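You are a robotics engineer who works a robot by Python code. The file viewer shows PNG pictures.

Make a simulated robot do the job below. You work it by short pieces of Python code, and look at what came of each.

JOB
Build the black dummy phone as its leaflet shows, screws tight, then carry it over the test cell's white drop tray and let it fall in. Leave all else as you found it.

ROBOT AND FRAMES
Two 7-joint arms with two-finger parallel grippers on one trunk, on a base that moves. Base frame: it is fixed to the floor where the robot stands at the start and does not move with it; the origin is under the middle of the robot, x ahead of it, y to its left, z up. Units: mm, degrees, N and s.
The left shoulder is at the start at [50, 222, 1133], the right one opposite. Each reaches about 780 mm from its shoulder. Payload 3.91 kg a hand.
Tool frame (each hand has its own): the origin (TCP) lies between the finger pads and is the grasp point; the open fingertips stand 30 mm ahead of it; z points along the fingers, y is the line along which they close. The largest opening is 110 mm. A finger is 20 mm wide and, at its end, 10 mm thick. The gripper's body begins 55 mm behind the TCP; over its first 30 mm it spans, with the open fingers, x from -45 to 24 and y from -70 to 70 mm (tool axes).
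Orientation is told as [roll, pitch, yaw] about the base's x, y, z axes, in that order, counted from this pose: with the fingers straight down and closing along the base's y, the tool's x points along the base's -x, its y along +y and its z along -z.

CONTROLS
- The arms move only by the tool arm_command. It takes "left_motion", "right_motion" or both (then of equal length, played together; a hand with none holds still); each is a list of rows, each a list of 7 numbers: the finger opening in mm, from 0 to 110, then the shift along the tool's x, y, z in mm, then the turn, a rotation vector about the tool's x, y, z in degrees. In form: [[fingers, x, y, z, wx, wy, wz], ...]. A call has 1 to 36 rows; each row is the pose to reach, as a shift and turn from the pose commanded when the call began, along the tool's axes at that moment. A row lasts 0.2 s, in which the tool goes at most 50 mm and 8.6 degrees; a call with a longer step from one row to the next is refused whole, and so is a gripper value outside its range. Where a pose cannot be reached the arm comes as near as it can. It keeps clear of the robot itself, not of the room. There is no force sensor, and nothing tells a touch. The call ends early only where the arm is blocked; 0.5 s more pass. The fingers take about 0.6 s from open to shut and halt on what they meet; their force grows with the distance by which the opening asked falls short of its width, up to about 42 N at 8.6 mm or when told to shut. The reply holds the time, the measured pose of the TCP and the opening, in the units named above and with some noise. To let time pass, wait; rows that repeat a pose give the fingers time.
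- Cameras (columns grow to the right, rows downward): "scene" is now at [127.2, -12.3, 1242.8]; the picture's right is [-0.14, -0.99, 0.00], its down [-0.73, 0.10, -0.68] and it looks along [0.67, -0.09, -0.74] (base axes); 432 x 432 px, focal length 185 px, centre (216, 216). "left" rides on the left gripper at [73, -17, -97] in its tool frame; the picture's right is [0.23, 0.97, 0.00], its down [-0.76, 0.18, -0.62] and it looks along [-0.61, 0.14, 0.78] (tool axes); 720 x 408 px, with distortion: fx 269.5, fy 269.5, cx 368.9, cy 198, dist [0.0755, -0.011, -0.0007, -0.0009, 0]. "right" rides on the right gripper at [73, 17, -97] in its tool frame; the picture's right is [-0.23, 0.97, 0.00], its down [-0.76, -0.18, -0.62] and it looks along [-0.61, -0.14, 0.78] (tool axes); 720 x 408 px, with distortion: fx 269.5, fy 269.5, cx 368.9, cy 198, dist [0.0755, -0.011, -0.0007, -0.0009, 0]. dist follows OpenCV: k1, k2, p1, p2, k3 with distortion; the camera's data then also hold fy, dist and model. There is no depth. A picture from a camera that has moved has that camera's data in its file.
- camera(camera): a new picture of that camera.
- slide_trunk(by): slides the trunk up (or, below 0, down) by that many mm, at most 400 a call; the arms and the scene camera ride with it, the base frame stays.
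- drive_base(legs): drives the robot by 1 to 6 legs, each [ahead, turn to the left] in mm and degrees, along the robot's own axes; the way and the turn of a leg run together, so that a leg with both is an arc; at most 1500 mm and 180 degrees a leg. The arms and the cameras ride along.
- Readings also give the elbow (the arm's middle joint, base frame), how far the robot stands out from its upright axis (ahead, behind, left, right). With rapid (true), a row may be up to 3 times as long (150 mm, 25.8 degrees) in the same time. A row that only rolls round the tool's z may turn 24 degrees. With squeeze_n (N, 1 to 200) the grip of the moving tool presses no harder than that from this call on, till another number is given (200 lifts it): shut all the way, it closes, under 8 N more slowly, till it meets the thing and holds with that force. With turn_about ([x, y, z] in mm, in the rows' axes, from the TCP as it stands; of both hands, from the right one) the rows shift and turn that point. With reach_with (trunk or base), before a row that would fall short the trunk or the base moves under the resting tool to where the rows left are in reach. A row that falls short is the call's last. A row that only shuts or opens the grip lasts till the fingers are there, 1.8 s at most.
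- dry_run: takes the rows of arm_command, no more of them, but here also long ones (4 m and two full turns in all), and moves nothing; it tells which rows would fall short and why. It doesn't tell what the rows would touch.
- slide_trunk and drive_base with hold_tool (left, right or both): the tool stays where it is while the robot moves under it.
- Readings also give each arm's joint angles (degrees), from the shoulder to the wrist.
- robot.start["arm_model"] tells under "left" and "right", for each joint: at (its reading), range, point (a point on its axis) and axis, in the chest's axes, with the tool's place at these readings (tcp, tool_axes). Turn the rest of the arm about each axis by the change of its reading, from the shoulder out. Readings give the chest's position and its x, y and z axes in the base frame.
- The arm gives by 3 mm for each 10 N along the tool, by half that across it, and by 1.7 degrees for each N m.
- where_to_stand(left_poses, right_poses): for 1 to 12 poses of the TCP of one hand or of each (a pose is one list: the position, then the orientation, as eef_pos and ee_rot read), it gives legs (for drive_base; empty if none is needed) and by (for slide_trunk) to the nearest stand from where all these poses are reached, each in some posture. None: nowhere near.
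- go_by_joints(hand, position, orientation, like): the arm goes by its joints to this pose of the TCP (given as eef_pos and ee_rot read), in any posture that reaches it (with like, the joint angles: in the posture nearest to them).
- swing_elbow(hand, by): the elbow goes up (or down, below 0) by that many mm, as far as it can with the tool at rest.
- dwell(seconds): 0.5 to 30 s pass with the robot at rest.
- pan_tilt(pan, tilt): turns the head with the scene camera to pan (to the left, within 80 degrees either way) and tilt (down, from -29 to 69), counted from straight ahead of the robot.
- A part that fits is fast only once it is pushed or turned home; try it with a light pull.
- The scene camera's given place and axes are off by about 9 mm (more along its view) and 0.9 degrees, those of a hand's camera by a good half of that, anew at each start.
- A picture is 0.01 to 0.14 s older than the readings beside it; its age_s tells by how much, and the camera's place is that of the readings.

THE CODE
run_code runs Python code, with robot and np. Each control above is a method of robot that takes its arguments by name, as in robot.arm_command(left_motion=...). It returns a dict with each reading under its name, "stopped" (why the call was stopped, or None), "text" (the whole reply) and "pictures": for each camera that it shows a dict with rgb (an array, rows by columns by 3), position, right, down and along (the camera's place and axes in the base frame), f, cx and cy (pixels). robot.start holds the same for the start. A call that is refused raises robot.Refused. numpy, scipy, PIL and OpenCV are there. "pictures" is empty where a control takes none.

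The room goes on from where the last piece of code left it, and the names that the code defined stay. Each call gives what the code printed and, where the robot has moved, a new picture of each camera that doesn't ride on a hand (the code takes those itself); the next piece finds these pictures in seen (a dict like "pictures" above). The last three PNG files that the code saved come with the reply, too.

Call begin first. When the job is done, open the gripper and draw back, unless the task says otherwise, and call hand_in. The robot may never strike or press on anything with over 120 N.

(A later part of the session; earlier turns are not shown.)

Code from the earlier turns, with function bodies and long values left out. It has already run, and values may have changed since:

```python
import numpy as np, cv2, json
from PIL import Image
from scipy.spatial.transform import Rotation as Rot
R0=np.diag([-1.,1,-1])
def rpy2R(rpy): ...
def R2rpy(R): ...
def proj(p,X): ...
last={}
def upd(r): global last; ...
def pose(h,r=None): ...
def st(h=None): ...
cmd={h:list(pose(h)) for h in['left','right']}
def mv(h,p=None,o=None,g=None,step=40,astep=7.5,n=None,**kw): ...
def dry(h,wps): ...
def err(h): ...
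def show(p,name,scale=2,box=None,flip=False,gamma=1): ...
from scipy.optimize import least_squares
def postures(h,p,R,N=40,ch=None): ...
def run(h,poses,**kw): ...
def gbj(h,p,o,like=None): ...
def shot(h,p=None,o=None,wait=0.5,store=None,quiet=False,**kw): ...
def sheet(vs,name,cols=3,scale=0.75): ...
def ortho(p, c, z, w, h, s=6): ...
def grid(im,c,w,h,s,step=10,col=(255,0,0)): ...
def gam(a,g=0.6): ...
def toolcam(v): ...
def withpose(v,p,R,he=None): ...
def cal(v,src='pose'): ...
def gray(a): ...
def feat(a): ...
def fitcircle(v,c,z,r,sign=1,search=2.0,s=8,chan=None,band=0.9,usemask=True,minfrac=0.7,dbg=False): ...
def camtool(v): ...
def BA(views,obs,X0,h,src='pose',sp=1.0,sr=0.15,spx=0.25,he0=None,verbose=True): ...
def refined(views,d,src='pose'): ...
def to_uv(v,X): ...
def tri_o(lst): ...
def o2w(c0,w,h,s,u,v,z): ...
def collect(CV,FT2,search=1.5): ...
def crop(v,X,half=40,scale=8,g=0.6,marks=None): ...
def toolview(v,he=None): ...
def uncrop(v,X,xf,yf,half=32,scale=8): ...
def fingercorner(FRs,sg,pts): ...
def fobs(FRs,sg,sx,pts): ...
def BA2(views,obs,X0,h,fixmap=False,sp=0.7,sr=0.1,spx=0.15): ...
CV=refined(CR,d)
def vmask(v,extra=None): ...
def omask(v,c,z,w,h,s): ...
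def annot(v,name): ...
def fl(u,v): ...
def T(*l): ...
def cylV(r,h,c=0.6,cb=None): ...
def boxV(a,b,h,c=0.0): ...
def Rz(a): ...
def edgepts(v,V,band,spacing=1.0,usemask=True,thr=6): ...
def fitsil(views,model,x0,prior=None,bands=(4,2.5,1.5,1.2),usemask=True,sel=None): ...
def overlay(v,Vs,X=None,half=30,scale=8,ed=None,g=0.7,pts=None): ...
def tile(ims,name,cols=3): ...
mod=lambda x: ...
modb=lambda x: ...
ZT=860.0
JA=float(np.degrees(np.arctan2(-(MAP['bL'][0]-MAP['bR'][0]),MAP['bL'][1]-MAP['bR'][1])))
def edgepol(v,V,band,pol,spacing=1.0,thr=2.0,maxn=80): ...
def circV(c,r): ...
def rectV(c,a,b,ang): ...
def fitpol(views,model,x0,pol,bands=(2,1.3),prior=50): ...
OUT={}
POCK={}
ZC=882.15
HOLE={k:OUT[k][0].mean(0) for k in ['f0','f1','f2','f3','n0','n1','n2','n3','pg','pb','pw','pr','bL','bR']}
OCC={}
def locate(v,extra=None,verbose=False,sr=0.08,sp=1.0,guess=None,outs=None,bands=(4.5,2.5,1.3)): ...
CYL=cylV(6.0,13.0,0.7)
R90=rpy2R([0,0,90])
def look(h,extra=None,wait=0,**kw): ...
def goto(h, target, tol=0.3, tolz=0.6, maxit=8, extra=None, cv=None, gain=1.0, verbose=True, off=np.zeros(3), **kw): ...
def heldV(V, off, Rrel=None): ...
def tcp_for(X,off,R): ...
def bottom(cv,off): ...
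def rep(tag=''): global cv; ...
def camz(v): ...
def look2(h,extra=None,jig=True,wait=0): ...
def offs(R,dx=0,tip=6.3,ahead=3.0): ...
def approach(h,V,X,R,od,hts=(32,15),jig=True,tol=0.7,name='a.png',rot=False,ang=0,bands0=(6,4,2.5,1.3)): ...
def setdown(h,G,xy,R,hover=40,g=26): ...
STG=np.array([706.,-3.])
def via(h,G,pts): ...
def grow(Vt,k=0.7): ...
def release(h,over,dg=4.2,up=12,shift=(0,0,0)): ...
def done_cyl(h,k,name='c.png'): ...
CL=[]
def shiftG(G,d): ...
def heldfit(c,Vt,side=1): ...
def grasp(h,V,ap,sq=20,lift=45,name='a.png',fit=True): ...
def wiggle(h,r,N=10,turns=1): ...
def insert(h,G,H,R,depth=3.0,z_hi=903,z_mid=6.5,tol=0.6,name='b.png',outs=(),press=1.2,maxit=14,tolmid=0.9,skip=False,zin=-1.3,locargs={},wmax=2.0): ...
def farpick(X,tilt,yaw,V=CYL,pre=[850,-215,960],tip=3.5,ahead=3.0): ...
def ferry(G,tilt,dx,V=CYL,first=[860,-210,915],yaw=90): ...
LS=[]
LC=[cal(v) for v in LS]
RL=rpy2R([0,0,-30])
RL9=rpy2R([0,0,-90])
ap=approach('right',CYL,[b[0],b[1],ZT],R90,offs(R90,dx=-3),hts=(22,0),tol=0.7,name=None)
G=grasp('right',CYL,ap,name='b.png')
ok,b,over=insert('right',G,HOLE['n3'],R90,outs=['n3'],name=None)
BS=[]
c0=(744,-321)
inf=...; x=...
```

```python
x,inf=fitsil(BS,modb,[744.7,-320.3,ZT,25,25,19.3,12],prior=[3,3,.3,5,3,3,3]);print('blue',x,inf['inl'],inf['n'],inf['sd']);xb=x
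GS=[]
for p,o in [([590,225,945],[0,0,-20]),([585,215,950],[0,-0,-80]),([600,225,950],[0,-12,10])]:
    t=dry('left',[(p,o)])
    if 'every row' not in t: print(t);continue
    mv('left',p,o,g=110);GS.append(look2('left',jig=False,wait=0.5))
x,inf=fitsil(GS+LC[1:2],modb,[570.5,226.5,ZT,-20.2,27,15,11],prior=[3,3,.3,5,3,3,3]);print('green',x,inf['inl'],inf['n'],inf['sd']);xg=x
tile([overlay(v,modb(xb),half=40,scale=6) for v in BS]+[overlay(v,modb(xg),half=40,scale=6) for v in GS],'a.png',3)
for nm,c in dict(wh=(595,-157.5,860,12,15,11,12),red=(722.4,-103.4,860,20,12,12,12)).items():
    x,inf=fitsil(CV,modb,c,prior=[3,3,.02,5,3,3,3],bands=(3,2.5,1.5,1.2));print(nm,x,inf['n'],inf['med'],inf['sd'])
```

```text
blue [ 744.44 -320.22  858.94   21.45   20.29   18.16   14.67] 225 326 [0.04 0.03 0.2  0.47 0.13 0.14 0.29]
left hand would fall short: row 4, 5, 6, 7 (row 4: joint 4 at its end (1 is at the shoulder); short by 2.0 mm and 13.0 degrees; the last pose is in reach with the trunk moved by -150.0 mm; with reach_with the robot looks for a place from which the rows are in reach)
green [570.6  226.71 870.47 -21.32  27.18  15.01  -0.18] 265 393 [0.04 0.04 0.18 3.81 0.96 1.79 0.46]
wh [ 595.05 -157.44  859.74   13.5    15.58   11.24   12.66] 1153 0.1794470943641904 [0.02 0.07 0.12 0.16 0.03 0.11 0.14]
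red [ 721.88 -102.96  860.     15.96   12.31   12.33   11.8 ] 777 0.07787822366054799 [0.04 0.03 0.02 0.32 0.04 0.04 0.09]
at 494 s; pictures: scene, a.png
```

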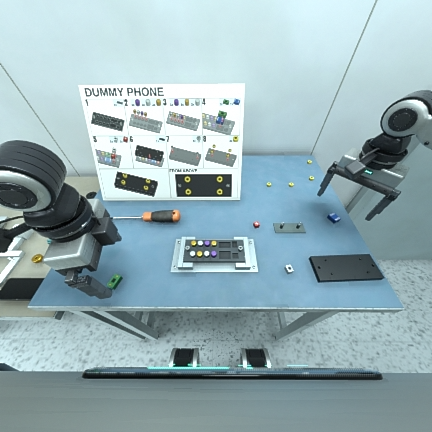

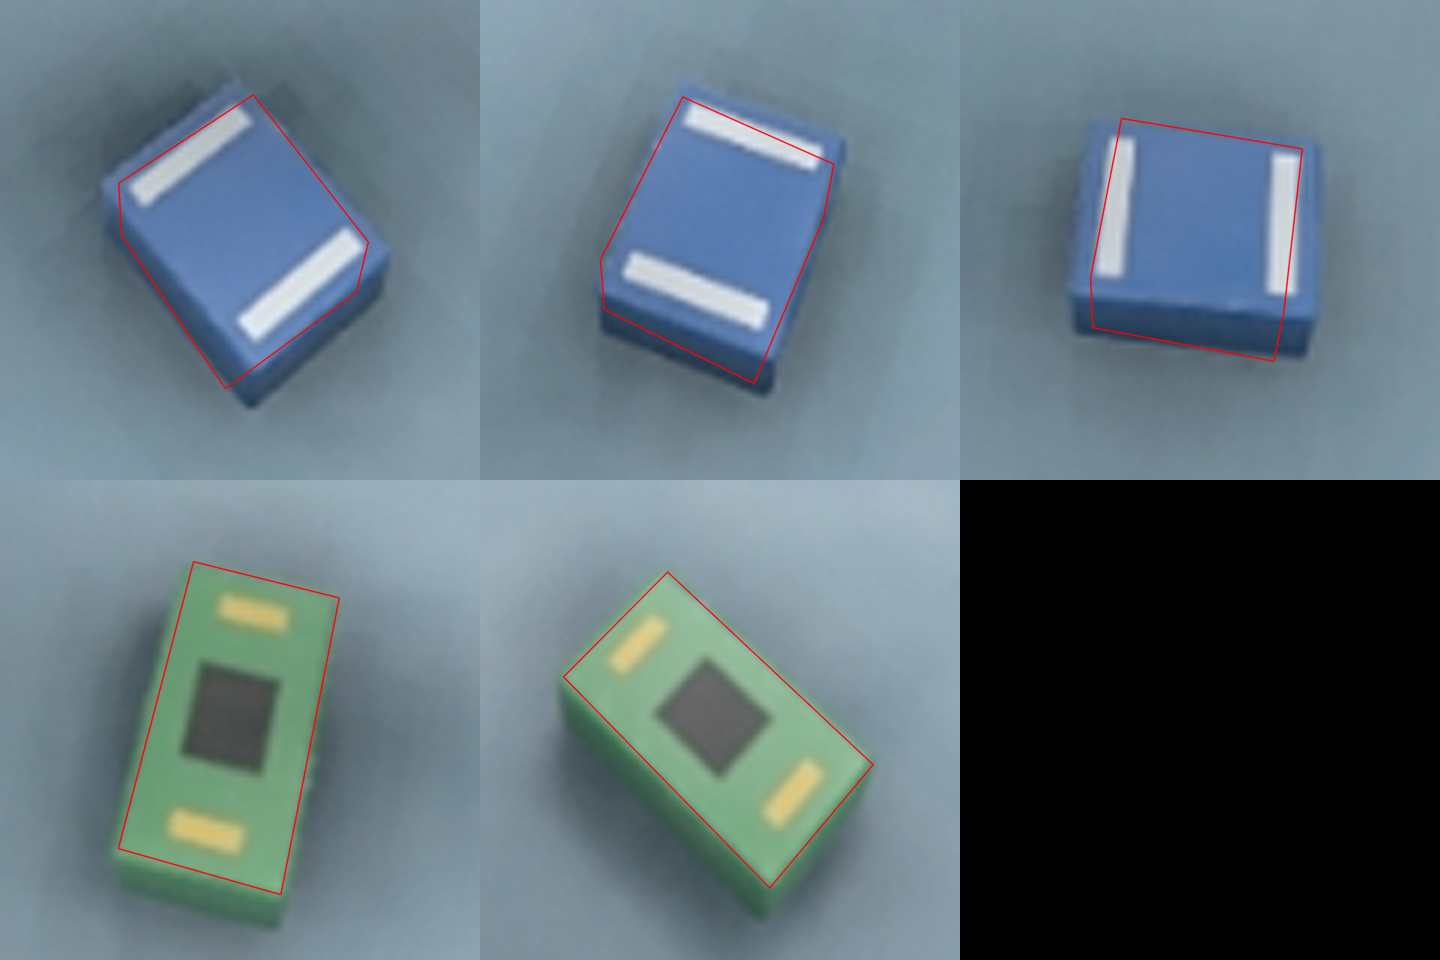

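```python
def fitmarks(v,marks,x0,ztop,bands=(4,2.5,1.3)):
    # marks: list of (2D polygon in part coords, polarity); x=(x,y,ang)
    x=np.array(x0,float)
    if 'mask' not in v: v['mask']=vmask(v)
    W=lambda M,x:np.c_[M,np.zeros(len(M))]@Rz(x[2]).T+[x[0],x[1],ztop]
    for b in bands:
        ed=[(M,)+edgepol(v,W(M,x),b,pol,thr=4)[:2] for M,pol in marks]
        f=lambda x:np.concatenate([((E*n).sum(1)-(n@proj(v,W(M,x)).T).max(1))/0.3 for M,E,n in ed if len(E)]+[(x-x0)/[5,5,10]])
        so=least_squares(f,x,loss='cauchy' if b<3 else 'soft_l1');x=so.x
    r=so.fun[:-3]*.3
    return x,dict(n=len(r),inl=int((abs(r)<.4).sum()),N=len(r),ed=[(np.concatenate([e[1] for e in ed]),)])
r2=lambda cx,cy,a,b:np.array([[cx+sx*a/2,cy+sy*b/2] for sx in(-1,1) for sy in(-1,1)])
MB=[(r2(-8.9,0,3.0,15.6),-1),(r2(8.9,0,3.0,15.6),-1)]
MG=[(r2(0,0,8.3,7.8),1),(r2(-10.3,0,2.4,6.5),-1),(r2(10.3,0,2.4,6.5),-1)]
ims=[]
for nm,vs,M,x0,(a,b),hs in [('blue',BS,MB,[744.7,-320.3,25],(25.5,19.5),12),('green',GS+LC[1:2],MG,[570.5,226.7,-21],(27.5,15.5),11)]:
    for v in vs:
        x,inf=fitmarks(v,M,x0,ZT+hs)
        xx,i2=fitsil([v],lambda y:boxV(y[1],y[2],y[0])@Rz(x[2]).T+[x[0],x[1],ZT+hs-y[0]],[hs,a,b],prior=[3,.3,.3],bands=(1.5,1.2))
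        print(nm,x,inf['inl'],inf['n'],'h,a,b',xx,i2['sd'],i2['inl'],i2['n'])
        ims.append(overlay(v,[boxV(a,b,hs)@Rz(x[2]).T+[x[0],x[1],ZT]]+[np.c_[m,np.zeros(4)]@Rz(x[2]).T+[x[0],x[1],ZT+hs] for m,_ in M],half=40,scale=6))
tile(ims,'a.png',3)
```

```text
blue [ 744.41 -320.66   25.26] 70 101 h,a,b [13.02 25.62 19.6 ] [0.19 0.08 0.07] 134 135
blue [ 745.37 -320.15   25.06] 68 103 h,a,b [12.1  25.82 19.46] [0.22 0.11 0.08] 87 136
blue [ 744.64 -320.6    25.32] 60 100 h,a,b [13.49 25.38 19.13] [0.18 0.08 0.09] 109 129
green [570.4  227.07 -20.97] 60 97 h,a,b [13.87 27.44 15.67] [0.27 0.09 0.06] 121 153
green [570.88 226.69 -20.58] 59 93 h,a,b [ 9.06 26.47 14.89] [0.23 0.1  0.06] 98 117
green [570.56 226.47 -20.45] 61 82 h,a,b [16.53 26.75 14.9 ] [0.38 0.1  0.06] 84 92
at 494 s; pictures: a.png
```

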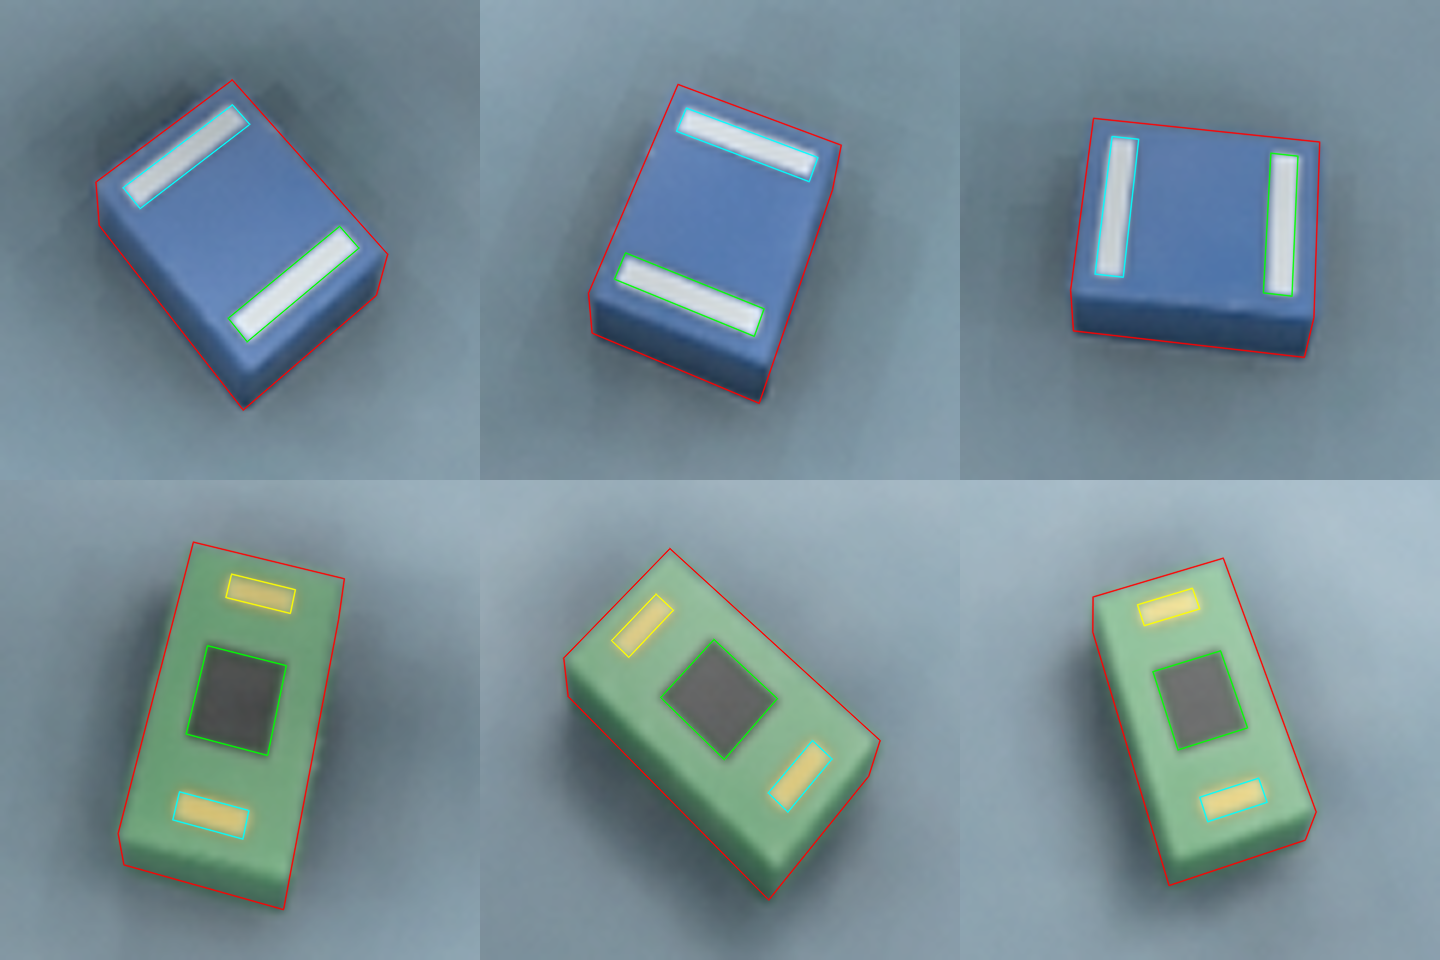

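```python
def resync():
    upd(robot.dwell(seconds=0.5))
    for h in cmd:
        p,R=pose(h);cmd[h]=[p,R]
before={h:pose(h) for h in cmd}
r=upd(robot.slide_trunk(by=90));upd(robot.dwell(seconds=0.5))
for h in cmd:
    dz=pose(h)[0]-before[h][0];print(h,dz);cmd[h][0]=cmd[h][0]+[0,0,dz[2]]
print(last['chest position'])
def approachM(h,V,marks,ht,X,ang,Rf,od,hts=(25,0),jig=True,tol=0.7,name=None):
    X=np.array(X,float);a=ang;bias=np.zeros(3);ims=[]
    for k,dz in enumerate(hts):
        for it in range(5 if k==len(hts)-1 else 1):
            R=Rf(a);mv(h,X+[0,0,dz]-R@od+bias,R,step=25)
            cv=look2(h,jig=jig)
            x,inf=fitmarks(cv,marks,[X[0],X[1],a],X[2]+ht,bands=(5,3,2,1.3) if k==0 else (2.5,1.3));X[:2]=x[:2];a=x[2]
            p,Rt=cv['tool'];e=X+[0,0,dz]-(p+Rt@od);bias+=0.7*(cmd[h][0]+R@od-(p+Rt@od)-bias)
            print(' dz',dz,'part',x,'e',e,'pts',inf['inl'],inf['n'],'jig',cv['inl'])
            if np.linalg.norm(e[:2])<tol and abs(e[2])<min(0.5,tol): break
        ims.append(overlay(cv,[V@Rz(a).T+X]+[np.c_[m,np.zeros(len(m))]@Rz(a).T+X+[0,0,ht] for m,_ in marks],half=45,scale=6))
    if name: tile(ims,name,len(ims))
    return dict(X=X,a=a,cv=cv,e=e,ims=ims,bias=bias)
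VG=boxV(27.5,15.5,12.6);VB=boxV(25.5,19.5,12.6)
MB=[(r2(-9.1,0,2.9,15.2),-1),(r2(9.1,0,2.9,15.2),-1)]
Rf=lambda a:rpy2R([0,0,a])
mv('left',[575,226,950],Rf(-21),g=34)
ap=approachM('left',VG,MG,12.6,[570.3,226.8,ZT],-20.8,Rf,np.array([0,0,35.]),jig=False,tol=1.0)
G=grasp('left',VG,ap,fit=False)
assert 13<G['c']['open']<16.5
via('left',G,[([650,170,925],RL9),([700,60,920],RL9)])
b=setdown('left',G,STG,RL9,hover=50,g=32)
mv('left',[690,60,975]);mv('left',[640,260,1000],[0,0,-45]);st('left')
```

```text
left [-0.41 -0.05 85.  ]
right [-0.06 -0.13 84.5 ]
[284.5, -110.3, 1240.4]
 dz 25 part [570.03 227.61 -20.25] e [ 0.53 -0.72  3.43] pts 69 100 jig 0
 dz 0 part [570.8  228.22 -20.8 ] e [-0.58 -0.81 -0.04] pts 81 113 jig 0
off before closing [ 0.26 -0.96 35.04]
opening 14.9
set down at [706.3   -1.35 860.12]
left W [639.97 261.08 993.7 ] rpy [  0.1   0.2 -45.2] open 32.0 q [103.1, 68.9, -117.2, 128.6, 84.2, -75.6, 14.7] elb [ 482.64  490.87 1258.5 ]
t 515.5 stopped None
at 515 s; pictures: scene, a.png
```

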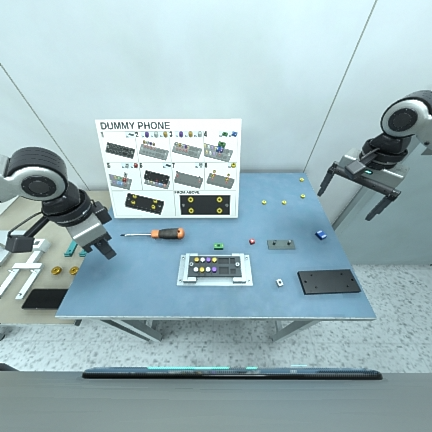

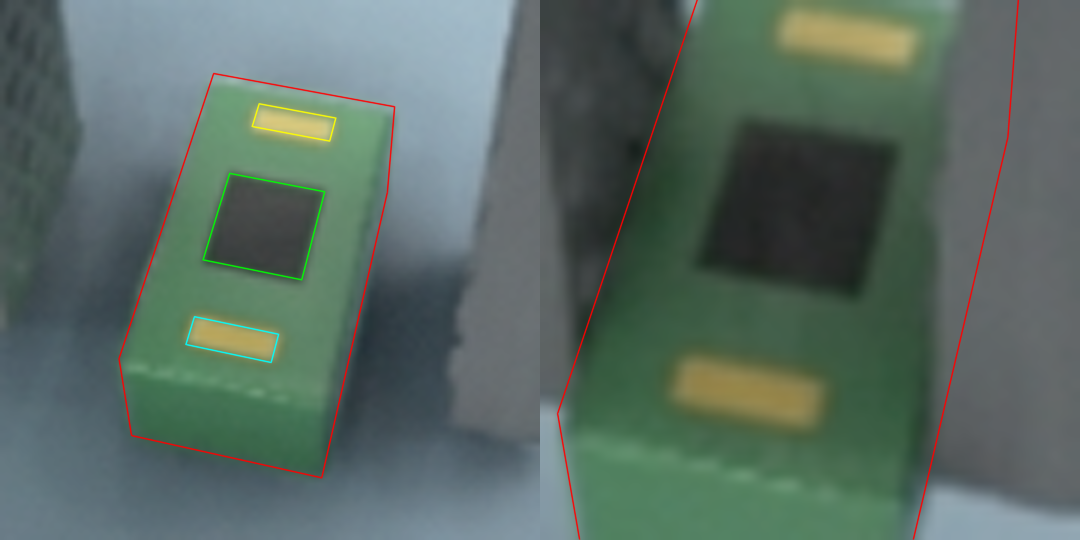

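```python
def recenter(h):
    upd(robot.dwell(seconds=0.5));e,er=err(h);print(h,'recenter',e,er);cmd[h][0]=cmd[h][0]+e
recenter('left')
mv('right',[720,-120,985],[0,0,60]);recenter('right')
KV=[]
for p,o in [([690,-30,950],[0,-35,90]),([680,-10,950],[0,0,90]),([690,0,960],[0,-30,0]),([650,-20,955],[0,0,30]),([640,-20,945],[0,0,90])]:
    t=dry('right',[(p,o)]);assert 'every row' in t,t
    mv('right',p,o,g=110);KV.append(look('right',wait=0.5,verbose=True));print(err('right'))
for v in KV[:3]:
    print(fitmarks(v,MG,[705,-1.5,90],ZT+12.6)[0])
x,inf=fitsil(KV[:3],modb,[705,-1.5,ZT,90,27.5,15.5,12.6],prior=[3,3,.01,5,.3,.3,3],bands=(2.5,1.5,1.2));print(x,inf['sd'],inf['inl'],inf['n'])
tile([overlay(v,modb(x),half=45,scale=6) for v in KV[:3]],'a.png',3)
show(KV[4],'b.png',2,flip=True);
```

```text
left recenter [-0.1   1.27 -6.6 ] [ 0.07  0.07 -0.1 ]
right recenter [-0.99  0.   -2.5 ] [-0.27 -0.07  0.  ]
loc [690.7  -31.44 950.24] [  0.02 -35.08  90.01] vs meas [-0.46 -1.21 -0.96 -0.02  0.09  0.07] n 363 327 med 0.11 sd [0.07 0.1  0.13]
(array([ 1.16, -0.23,  1.2 ]), array([ 0.1 , -0.08, -0.06]))
loc [681.3  -12.83 951.9 ] [-0.05 -0.01 90.04] vs meas [-0.43 -0.84 -0.1   0.11  0.15  0.14] n 436 420 med 0.08 sd [0.12 0.08 0.17]
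(array([ 1.73, -1.99,  2.  ]), array([-0.1, -0.2, -0.1]))
loc [691.51  -1.72 962.4 ] [  0.1 -29.9  -0. ] vs meas [0. 0. 0. 0. 0. 0.] n 0 0 med 9.00 sd [1. 1. 1.]
(array([ 1.51, -1.72,  2.4 ]), array([0.09, 0.1 , 0.05]))
loc [649.72 -21.45 955.98] [-0.2  -0.13 29.98] vs meas [-1.5  -0.49 -0.32 -0.02 -0.16  0.08] n 395 361 med 0.07 sd [0.15 0.09 0.12]
(array([ 1.23, -0.96,  1.3 ]), array([-0.09, -0.05, -0.1 ]))
loc [640.23 -23.78 946.83] [-0.19 -0.01 90.08] vs meas [-1.   -1.25  0.33  0.11  0.01 -0.02] n 391 367 med 0.09 sd [0.07 0.1  0.13]
(array([ 1.23, -2.53,  1.5 ]), array([-0.1, -0.2,  0.1]))
[705.07  -2.03  89.68]
[705.14  -1.84  89.76]
[703.2   -1.46  90.05]
[705.15  -2.15 860.   104.86  26.45  10.41  10.85] [0.03 0.04 0.01 0.39 0.09 0.16 0.1 ] 120 189
at 533 s; pictures: scene, a.png, b.png
```

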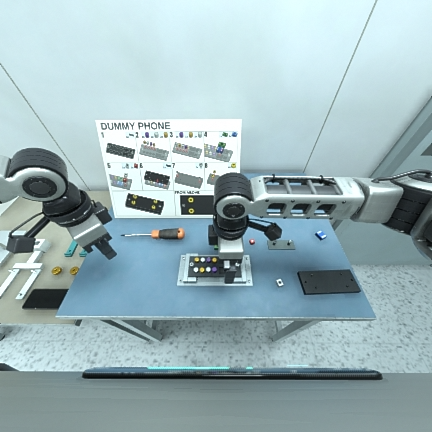

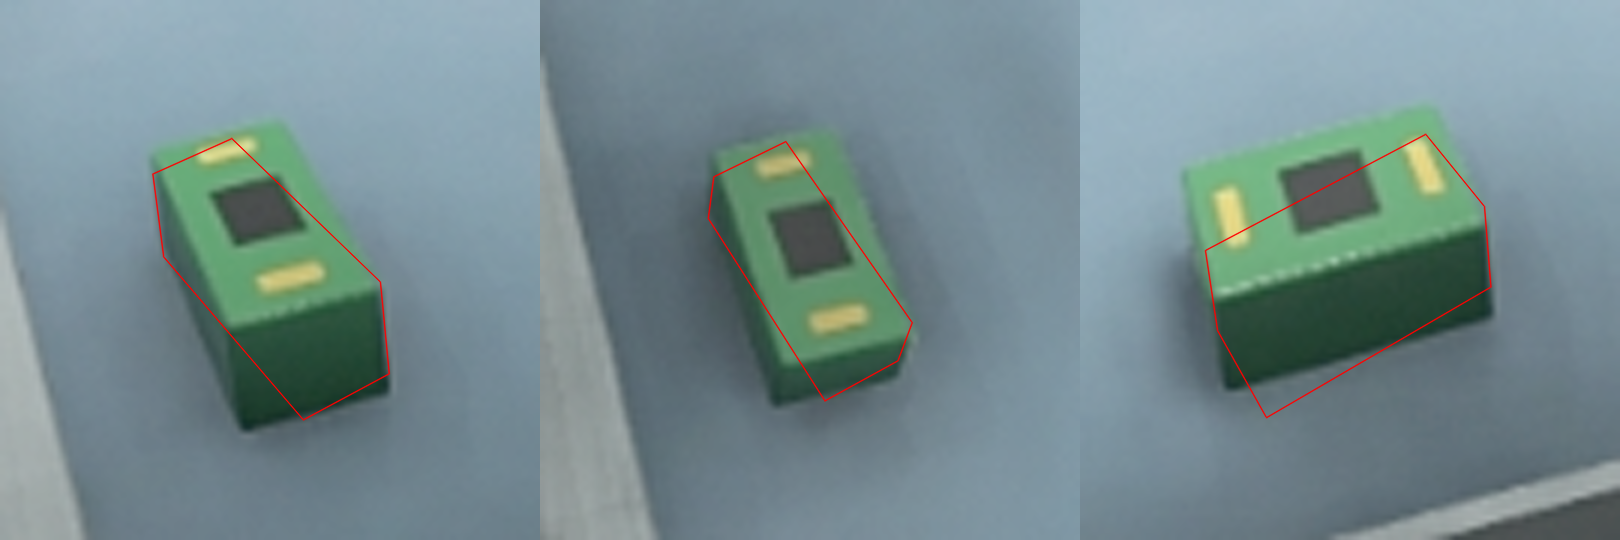

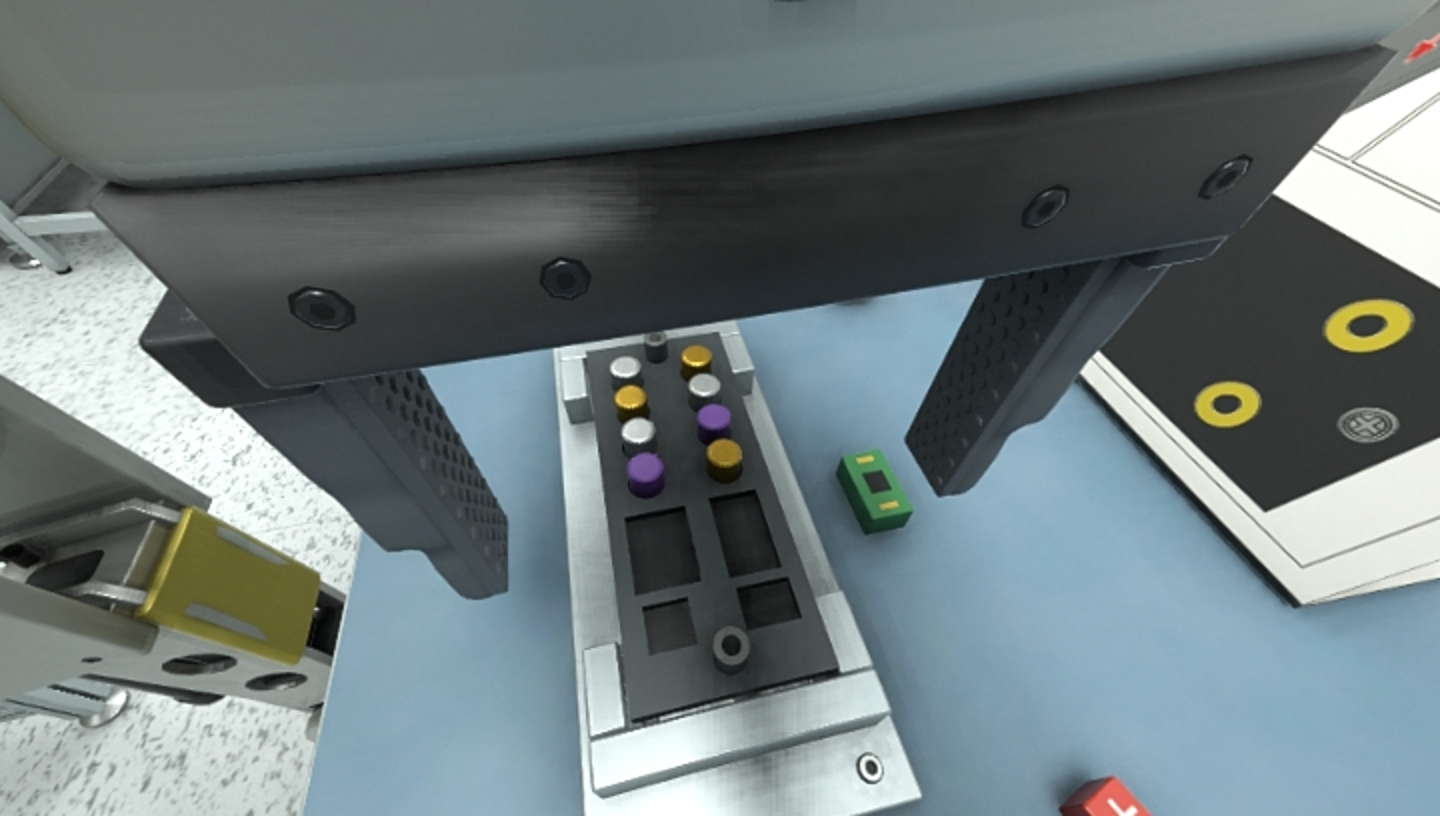

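```python
def sdist(uv,E):
    H=uv[cv2.convexHull(uv.astype(np.float32),returnPoints=False)[:,0]];T_=np.roll(H,-1,0)-H;L=np.linalg.norm(T_,axis=1);k=L>1e-3;H,T_,L=H[k],T_[k],L[k]
    N=np.c_[T_[:,1],-T_[:,0]]/L[:,None];N*=np.sign(((H+T_/2-H.mean(0))*N).sum(1))[:,None]
    return (E@N.T-(H*N).sum(1)).max(1)
def fitsil(views,model,x0,prior=None,bands=(4,2.5,1.5,1.2),usemask=True,sel=None):
    x=np.array(x0,float);xp=x.copy();prior=np.full(len(x),50.) if prior is None else np.array(prior,float)
    for b in bands:
        ed=[edgepts(v,model(x),b,usemask=usemask) for v in views]
        if sel is not None: ed=[(E[k],n[k],N) for v,(E,n,N) in zip(views,ed) for k in [sel(v,E,n)]]
        def f(d):
            V=model(xp+d);return np.concatenate([sdist(proj(v,V),E)/0.3 for v,(E,n,_) in zip(views,ed) if len(E)]+[d/prior])
        so=least_squares(f,x-xp,loss='cauchy' if b<3 else 'soft_l1',f_scale=1.5,jac=lambda d:numjac(f,d));x=xp+so.x
    r=so.fun[:-len(x)]*0.3
    return x,dict(n=len(r),N=sum(e[2] for e in ed),med=float(np.median(np.abs(r))) if len(r) else 9,inl=int((np.abs(r)<0.5).sum()),ed=ed,sd=np.sqrt(np.diag(np.linalg.pinv(so.jac.T@so.jac))))
def numjac(f,x,h=0.01):
    f0=f(x);return np.array([(f(x+h*e)-f0)/h for e in np.eye(len(x))]).T
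def farsel(v,V,E,n):
    z=V[:,2].max();Rc=np.array([v['right'],v['down'],v['along']])
    def bp(U):
        K=np.array([[v['f'],0,v['cx']],[0,v['fy'],v['cy']],[0,0,1.]]);xy=cv2.undistortPoints(U.reshape(-1,1,2),K,np.array(v['dist']))[:,0]
        d=np.c_[xy,np.ones(len(xy))]@Rc;return v['position']+d*((z-v['position'][2])/d[:,2])[:,None]
    A=bp(E);B=bp(E+np.c_[-n[:,1],n[:,0]]);t=(B-A)[:,:2];n3=np.c_[t[:,1],-t[:,0]];n3*=np.sign(((A-V.mean(0))[:,:2]*n3).sum(1))[:,None];n3/=np.linalg.norm(n3,axis=1)[:,None]
    return ((A-v['position'])[:,:2]*n3).sum(1)>3
def edgeo(v,V,b,pol,far=False,thr=2.5):
    E,n,N=edgepol(v,V,b,pol,thr=thr,maxn=200 if far else 80)
    if far and len(E): k=farsel(v,V,E,n);E,n=E[k],n[k]
    return E,n
def fitpol(views,model,x0,pol,bands=(2,1.3),prior=50,far=False):
    x=np.array(x0,float);xp=x.copy()
    for v in views:
        if 'mask' not in v: v['mask']=vmask(v)
    for b in bands:
        ed=[edgeo(v,model(x),b,pol,far) for v in views]
        def f(d):
            V=model(xp+d);return np.concatenate([sdist(proj(v,V),E)/0.3 for v,(E,n) in zip(views,ed) if len(E)]+[d/np.array(prior)])
        so=least_squares(f,x-xp,loss='cauchy',f_scale=1.0,jac=lambda d:numjac(f,d));x=xp+so.x
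    return x,float(np.median(np.abs(so.fun))*.3),len(so.fun)
def dense(V,step=10):
    H=V[cv2.convexHull(V[:,:2].astype(np.float32),returnPoints=False)[:,0]];out=[]
    for a,b in zip(H,np.roll(H,-1,0)):
        k=max(1,int(np.linalg.norm(b-a)/step));out+=[a+(b-a)*i/k for i in range(k)]
    return np.array(out)
def fitmarks(v,marks,x0,ztop,bands=(4,2.5,1.3)):
    x0=np.array(x0,float);x=x0.copy()
    if 'mask' not in v: v['mask']=vmask(v)
    W=lambda M,x:np.c_[M,np.zeros(len(M))]@Rz(x[2]).T+[x[0],x[1],ztop]
    for b in bands:
        ed=[(M,)+edgepol(v,W(M,x),b,pol,thr=4)[:2] for M,pol in marks]
        f=lambda d:np.concatenate([sdist(proj(v,W(M,x0+d)),E)/0.3 for M,E,n in ed if len(E)]+[d/[5,5,10]])
        so=least_squares(f,x-x0,loss='cauchy' if b<3 else 'soft_l1',jac=lambda d:numjac(f,d));x=x0+so.x
    r=so.fun[:-3]*.3
    return x,dict(n=len(r),inl=int((abs(r)<.4).sum()),N=len(r),ed=[(np.concatenate([e[1] for e in ed]),)])
x,inf=fitsil(KV[:2],modb,[705.1,-1.9,ZT,89.7,27.5,15.5,12.6],prior=[3,3,.01,5,.3,.3,3],bands=(1.5,1.2));print('green',x,inf['sd'],inf['inl'],inf['n'])
ims=[overlay(v,modb(x),half=45,scale=6) for v in KV[:2]]
for nm,c in dict(wh=(595,-157.4,860,13,15.5,11.5,12.6),red=(721.9,-103,860,19,12.5,12.5,12.6)).items():
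    x,inf=fitsil(CV,modb,c,prior=[3,3,.02,5,3,3,3],bands=(2,1.5,1.2));print(nm,x,inf['n'],inf['med'],inf['sd']);ims+=[overlay(CV[i],modb(x),half=27,scale=10) for i in (0,5 if nm=='red' else 3)]
tile(ims,'a.png',3)
```

```text
green [705.05  -1.91 859.99  89.89  27.65  15.74  11.83] [0.03 0.07 0.01 0.14 0.14 0.05 0.13] 239 252
wh [ 595.11 -157.61  859.25   14.37   15.63   11.01   13.12] 1144 0.12321664578396962 [0.01 0.06 0.11 0.11 0.02 0.1  0.12]
red [ 721.76 -102.89  859.98   17.64   12.4    12.35   12.15] 778 0.07868445732401597 [0.03 0.02 0.03 0.25 0.04 0.04 0.05]
at 533 s; pictures: a.png
```

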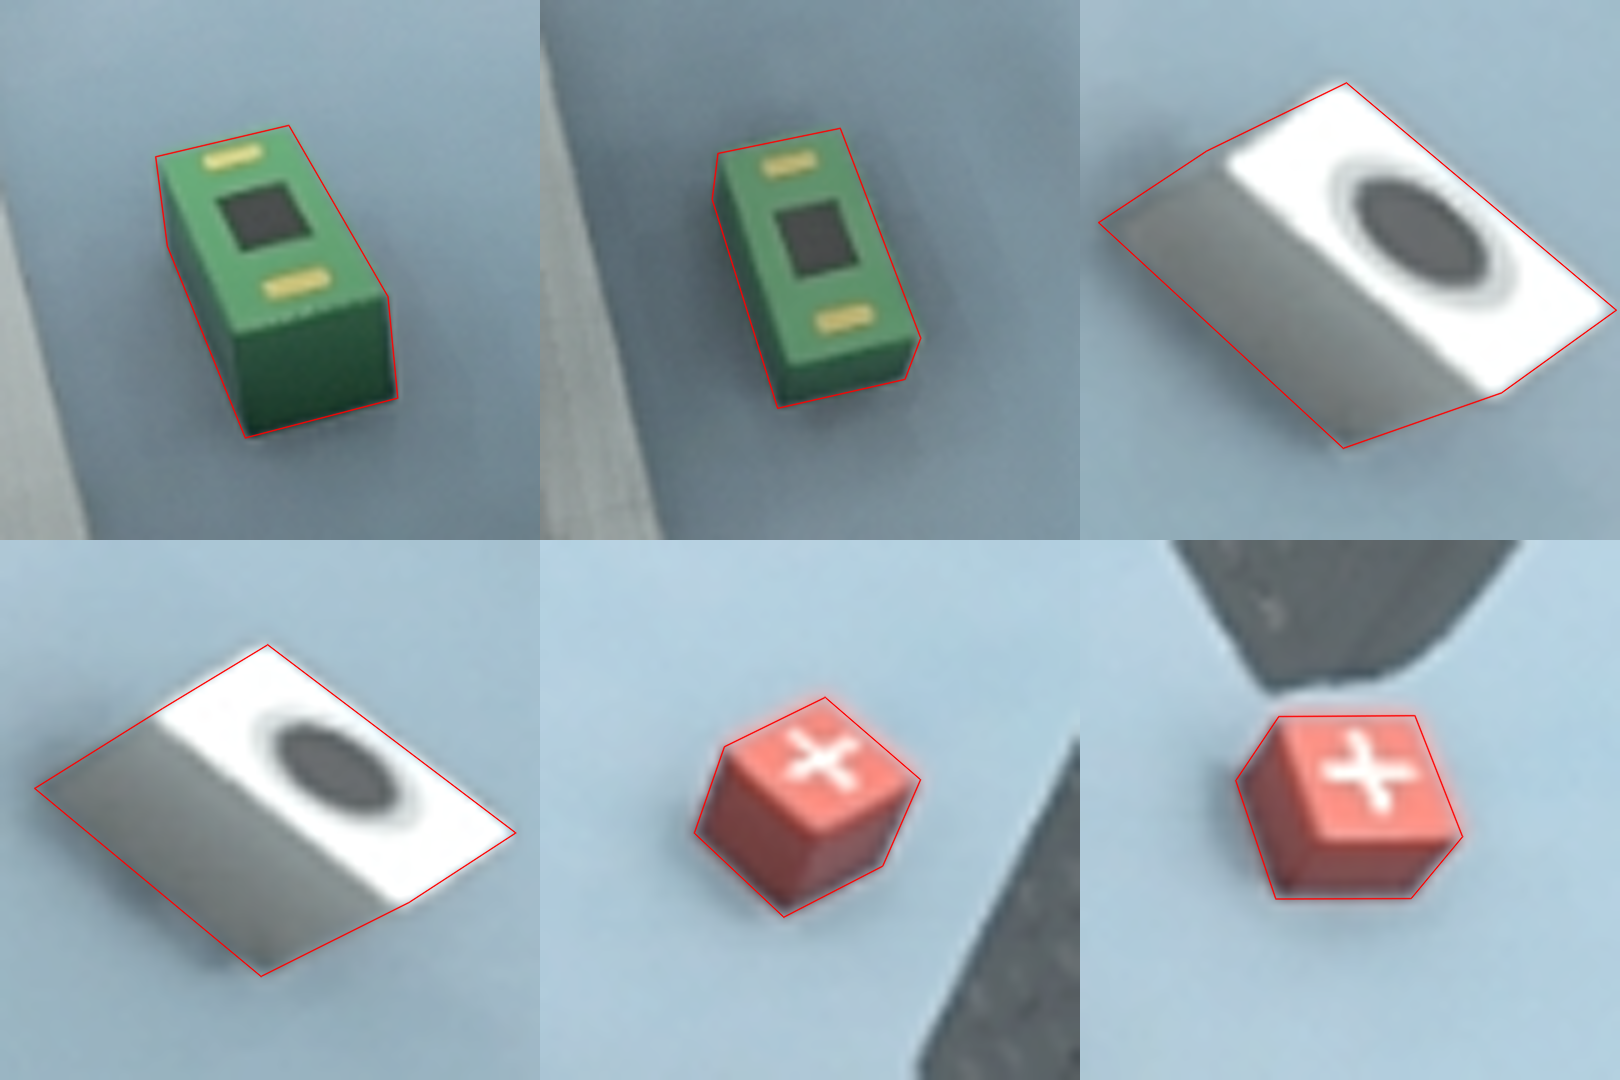

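```python
def f_circ(c,r,pol,step=0.8):
    a=np.linspace(0,2*np.pi,max(12,int(2*np.pi*r/step)),endpoint=False);N=np.c_[np.cos(a),np.sin(a),0*a]
    return dict(X=np.array(c)+r*N,N=N,pol=pol,far=False,small=r<4)
def f_rect(c,a,b,ang,pol,far=False,step=1.0,margin=1.0):
    X=[];N=[]
    for s in(-1,1):
        for t in np.arange(-b/2+margin,b/2-margin+.01,step): X.append([s*a/2,t,0]);N.append([s,0,0])
        for t in np.arange(-a/2+margin,a/2-margin+.01,step): X.append([t,s*b/2,0]);N.append([0,s,0])
    return dict(X=np.array(X)@Rz(ang).T+np.array(c),N=np.array(N)@Rz(ang).T,pol=pol,far=far,small=min(a,b)<6)
def fedges(v,F,band,m,thr=2.5):
    X,N=F['X'],F['N'];k=(X-v['position'])@v['along']>30
    if F['far']: k&=((X-v['position'])*N).sum(1)>F.get('farmin',2)
    if F.get('near'): k&=((X-v['position'])*N).sum(1)<-2
    dd_=(X-v['position']);k&=(dd_@v['along'])/np.linalg.norm(dd_,axis=1)>0.5
    X,N=X[k],N[k]
    if not len(X): return X,X[:,:2],X[:,:2]
    Tn=F['T'][k] if 'T' in F else np.c_[-N[:,1],N[:,0],0*N[:,0]]
    P_=proj(v,X);t=proj(v,X+0.2*Tn)-P_;t/=np.linalg.norm(t,axis=1)[:,None];n=np.c_[t[:,1],-t[:,0]];n*=np.sign(((proj(v,X+0.2*N)-P_)*n).sum(1))[:,None]
    k=(P_[:,0]>band+2)&(P_[:,0]<717-band)&(P_[:,1]>band+2)&(P_[:,1]<405-band)
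    k&=m[np.clip(np.round(P_[:,1]).astype(int),0,407),np.clip(np.round(P_[:,0]).astype(int),0,719)]>0
    X,P_,t,n=X[k],P_[k],t[k],n[k]
    if not len(X): return X,P_,n
    ds=np.arange(-band-.5,band+.51,0.25);Q=P_[:,None,:]+ds[None,:,None]*n[:,None,:]
    if 'g32' not in v: v['g32']=gray(v['rgb'])
    prof=0
    for o in(-.8,0,.8):
        QQ=(Q+o*t[:,None,:]).astype(np.float32);prof=prof+cv2.remap(v['g32'],QQ[...,0],QQ[...,1],cv2.INTER_CUBIC)/3
    g=prof[:,4:]-prof[:,:-4];g=g*F['pol'] if F['pol'] else np.abs(g);dd=ds[2:-2]
    j=(g*np.exp(-0.5*(dd/(band*1.2))**2)).argmax(1);ar=np.arange(len(j));ok=(j>0)&(j<len(dd)-1)&(g[ar,j]>thr)
    jj=np.clip(j,1,len(dd)-2);a,b,c=g[ar,jj-1],g[ar,jj],g[ar,jj+1]
    E=P_+(dd[jj]+0.25*np.clip(0.5*(a-c)/(a-2*b+c-1e-9),-1,1))[:,None]*n
    ok&=m[np.clip(np.round(E[:,1]).astype(int),0,407),np.clip(np.round(E[:,0]).astype(int),0,719)]>0
    return X[ok],E[ok],n[ok]
def occmask(cv,m0,skip=()):
    m=m0.copy()
    for k,V in OCC.items():
        if k in skip: continue
        if ((V-cv['position'])@cv['along']).min()>20 and np.abs(proj(cv,V)).max()<3000:
            cv2.fillConvexPoly(m,np.round(cv2.convexHull(proj(cv,V).astype(np.float32))).astype(np.int32),0)
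    return cv2.erode(m,np.ones((3,3),np.uint8))
def fitF(views,make,x0,prior,bands=(2.5,1.3),occ=False):
    x0=np.array(x0,float);d=np.zeros(len(x0))
    for b in bands:
        ed=[]
        for v in views:
            if 'mask' not in v: v['mask']=vmask(v)
            m=occmask(v,v['mask']) if occ else cv2.erode(v['mask'],np.ones((3,3),np.uint8))
            for fi,F in enumerate(make(x0+d)):
                X,E,n=fedges(v,F,b,m)
                if len(X): ed.append((v,fi,np.array([np.argmin(np.linalg.norm(F['X']-q,axis=1)) for q in X]),E,n))
        def f(d):
            Fs=make(x0+d);return np.concatenate([((E-proj(v,Fs[fi]['X'][ix]))*n).sum(1)/0.3 for v,fi,ix,E,n in ed]+[d/np.array(prior)])
        so=least_squares(f,d,loss='cauchy' if b<3.5 else 'soft_l1',jac=lambda d:numjac(f,d));d=so.x
    r=so.fun[:-len(d)]*.3
    return x0+d,dict(n=len(r),inl=int((abs(r)<.4).sum()),med=float(np.median(abs(r))) if len(r) else 9,sd=np.sqrt(np.diag(np.linalg.pinv(so.jac.T@so.jac))),ed=[(np.concatenate([e[3] for e in ed]) if ed else np.zeros((0,2)),)])
def scaledrect(c,a,b,ang,pol,a0,b0,**kw):
    F=f_rect([0,0,0],a0,b0,0,pol,**kw);F['X']=(F['X']*[a/a0,b/b0,1])@Rz(ang).T+np.array(c);F['N']=F['N']@Rz(ang).T;return F
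x,inf=fitF(CV,lambda x:[scaledrect([x[0],x[1],x[2]],x[3],x[4],x[5],1,58,140,far=True,step=2.)],[636.3,10.4,ZC,58,140,JA],[3,3,.05,3,3,1]);print('chassis',x,inf['n'],inf['inl'],inf['sd'])
FEAT={'ch':f_rect(x[:3],x[3],x[4],x[5],1,far=True,step=1.5)};CH=x.copy()
for k in ['pg','pb','pw','pr']:
    p=POCK[k];x,inf=fitF(CV,lambda x:[scaledrect(x[:3],x[3],x[4],x[5],1,p[2],p[3])],[p[0],p[1],ZC,p[2],p[3],JA],[1,1,.3,1,1,1]);print(k,x,inf['n'],inf['inl'])
    FEAT[k]=f_rect(x[:3],x[3],x[4],x[5],1);HOLE[k]=np.array([x[0],x[1],ZC])
for k in ['bL','bR','bLo','bRo']:
    V,pol=OUT[k];FEAT[k]=f_circ(V.mean(0),np.ptp(V[:,0])/2,pol)
FOFF=set()
def locate(v,extra=None,verbose=False,sr=0.08,sp=1.2,guess=None,feats=None,bands=(4.5,2.5,1.3)):
    pc,Rc=v['pose'];feats=feats or {k:o for k,o in FEAT.items() if k not in FOFF}
    x=np.zeros(6) if guess is None else np.r_[np.array(guess)-pc,0,0,0]
    def mk(x): return withpose(v,pc+x[:3],Rot.from_rotvec(np.radians(x[3:])).as_matrix()@Rc)
    v['g32']=gray(v['rgb']);m0=vmask(v,extra);so=None
    for b in bands:
        cv=mk(x);m=occmask(cv,m0);mt=cv2.erode(m0,np.ones((3,3),np.uint8))
        ed=[(k,)+fedges(cv,F,b,mt if F.get('top') else m) for k,F in feats.items() if not(b>3 and F['small'])];ed=[e for e in ed if len(e[1])>=4]
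        if not ed: continue
        X,E,n=[np.concatenate([e[i] for e in ed]) for i in(1,2,3)]
        f=lambda x:np.r_[((E-proj(mk(x),X))*n).sum(1)/0.3,x[:3]/sp,x[3:]/sr]
        so=least_squares(f,x,loss='cauchy' if b<4 else 'soft_l1',jac=lambda d:numjac(f,d,0.005));x=so.x
    cv=mk(x);cv['tool']=(pc+x[:3],Rot.from_rotvec(np.radians(x[3:])).as_matrix()@Rc);cv['mask']=m0;cv['ed']=ed
    if so is not None:
        r=so.fun[:-6]*.3;cv['nf']=len(r);cv['inl']=int((np.abs(r)<.3).sum());cv['med']=float(np.median(np.abs(r)));cv['sd']=np.sqrt(np.diag(np.linalg.pinv(so.jac.T@so.jac)))[:3]
    else: cv['nf']=0;cv['inl']=0;cv['med']=9;cv['sd']=np.ones(3)
    if verbose: print('loc',cv['tool'][0],R2rpy(cv['tool'][1]),'vs meas',x,'n',cv['nf'],cv['inl'],'med %.2f'%cv['med'],'sd',cv['sd'],{e[0]:len(e[1]) for e in ed})
    return cv
KV=[locate(v,verbose=True) for v in KV]
def drawF(cv,name,scale=2,box=None):
    a=cv2.resize(gam(cv['rgb'],.7),None,fx=scale,fy=scale,interpolation=cv2.INTER_CUBIC)
    for k,X,E,n in cv['ed']:
        r=np.abs(((E-proj(cv,X))*n).sum(1))
        for q,rr in zip((E+.5)*scale-.5,r): cv2.circle(a,(int(round(q[0])),int(round(q[1]))),1,(0,255,0) if rr<.3 else (255,0,0),-1)
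    a=a[::-1,::-1]
    if box: a=a[box[1]*scale:box[3]*scale,box[0]*scale:box[2]*scale]
    Image.fromarray(a).save(name)
drawF(KV[4],'a.png',4,(220,140,520,408))
```

```text
chassis [636.34  10.4  882.03  58.02 140.22  -0.6 ] 2174 1915 [0.01 0.01 0.05 0.03 0.05 0.01]
pg [650.04 -14.76 882.19  16.7   28.68  -0.57] 1513 1465
pb [623.05 -14.46 882.19  20.7   26.68  -0.59] 1575 1490
pw [650.77 -38.73 882.23  16.69  12.72  -0.7 ] 941 917
pr [620.81 -38.42 882.24  13.7   13.7   -0.65] 821 791
loc [690.6  -31.44 950.32] [ -0.09 -35.07  90.06] vs meas [-0.55 -1.21 -0.88 -0.03  0.01  0.06] n 382 351 med 0.12 sd [0.06 0.09 0.12] {'ch': 58, 'pg': 84, 'pb': 83, 'pw': 47, 'pr': 24, 'bL': 20, 'bR': 15, 'bLo': 28, 'bRo': 23}
loc [681.21 -12.8  952.  ] [-0.14  0.04 90.04] vs meas [-0.52 -0.81 -0.    0.06  0.06  0.14] n 518 469 med 0.09 sd [0.11 0.05 0.13] {'ch': 149, 'pg': 84, 'pb': 80, 'pw': 52, 'pr': 48, 'bL': 20, 'bR': 19, 'bLo': 29, 'bRo': 37}
loc [692.17  -1.82 961.56] [  0.11 -29.9   -0.  ] vs meas [ 0.66 -0.09 -0.84  0.01 -0.    0.  ] n 13 13 med 0.07 sd [0.5  0.49 0.83] {'ch': 9, 'pw': 4}
loc [649.91 -21.5  956.07] [-0.09  0.   29.93] vs meas [-1.32 -0.54 -0.23  0.    0.01  0.03] n 429 409 med 0.07 sd [0.08 0.08 0.09] {'ch': 101, 'pg': 84, 'pb': 88, 'pw': 52, 'pr': 48, 'bR': 19, 'bRo': 37}
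loc [640.26 -23.74 946.92] [-0.15  0.07 90.07] vs meas [-0.97 -1.21  0.42  0.03  0.05 -0.03] n 490 463 med 0.08 sd [0.11 0.07 0.09] {'ch': 162, 'pg': 84, 'pb': 88, 'pw': 52, 'pr': 48, 'bR': 19, 'bRo': 37}
at 533 s; pictures: a.png
```

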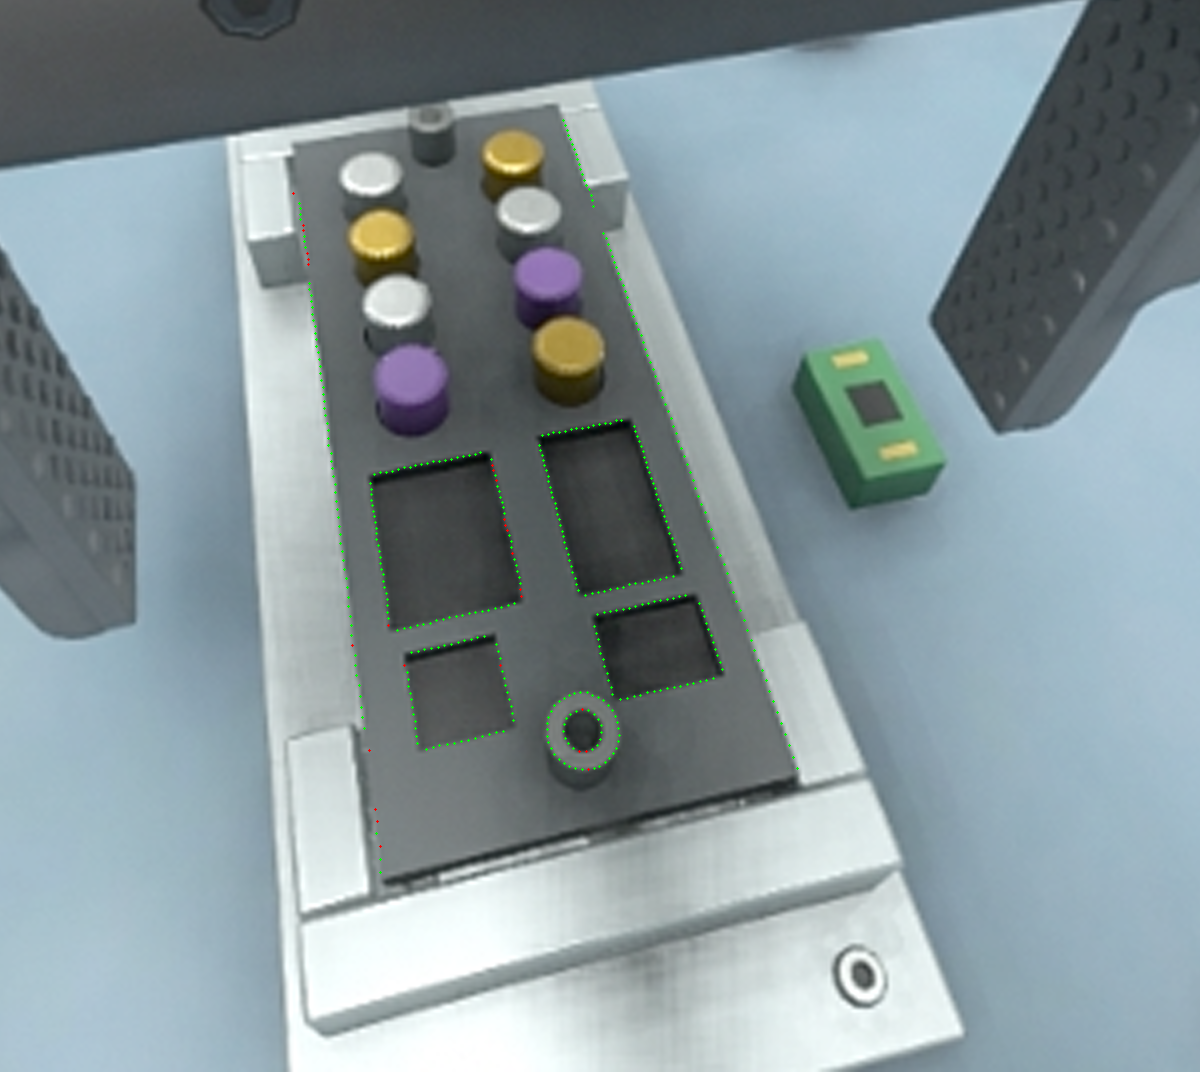

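```python
VG=boxV(27.5,15.5,12);VB=boxV(25.5,19.5,12);VW=boxV(15.5,11.5,12);VRd=boxV(12.5,12.5,12)
def heldmarks(G,marks,ht,c=None):
    c=c or G['c'];tv=toolview(c)
    # express the camera in the part's frame
    Rr=G['Rrel'];q=dict(tv);q['position']=Rr.T@(tv['position']-G['off'])
    for k in('right','down','along'): q[k]=Rr.T@tv[k]
    q['mask']=vmask(c)
    x,inf=fitmarks(q,marks,[0,0,0],ht,bands=(3,2,1.3));print('held marks',x,inf['inl'],inf['n']);return x,q,inf
def applyheld(G,V,x):
    G['off']=G['off']+G['Rrel']@[x[0],x[1],0];G['Rrel']=G['Rrel']@Rz(x[2]);G['Vt']=V@G['Rrel'].T+G['off']
mv('right',[690,-10,950],R90,g=32)
ap=approachM('right',VG,MG,12.1,[705.1,-1.9,ZT],89.9,Rf,np.array([0,0,36.]),tol=0.7)
G=grasp('right',VG,ap,fit=False,name=None)
x,q,inf=heldmarks(G,MG,12.1);applyheld(G,VG,x);print(G['off'],Rot.from_matrix(G['Rrel']@R0).as_rotvec(degrees=True))
tile([ap['ims'][-1],overlay(toolview(G['c']),G['Vt'],half=45,scale=6,ed=inf['ed'][0])],'a.png',2)
```

```text
dz 25 part [705.28  -1.65  89.85] e [ 1.18  1.21 -3.09] pts 61 87 jig 321
 dz 0 part [705.28  -1.53  89.97] e [-0.4   1.26  0.09] pts 76 99 jig 332
 dz 0 part [705.29  -1.52  89.94] e [-0.31  1.29  0.2 ] pts 75 99 jig 332
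 dz 0 part [705.31  -1.55  89.65] e [-0.21  0.12  0.21] pts 76 103 jig 325
off before closing [-0.12  0.21 35.79]
opening 15.1
held marks [-0.01 -0.26  0.12] 56 78
[-0.12 -0.06 35.79] [0.09 0.02 0.24]
at 541 s; pictures: scene, a.png
```

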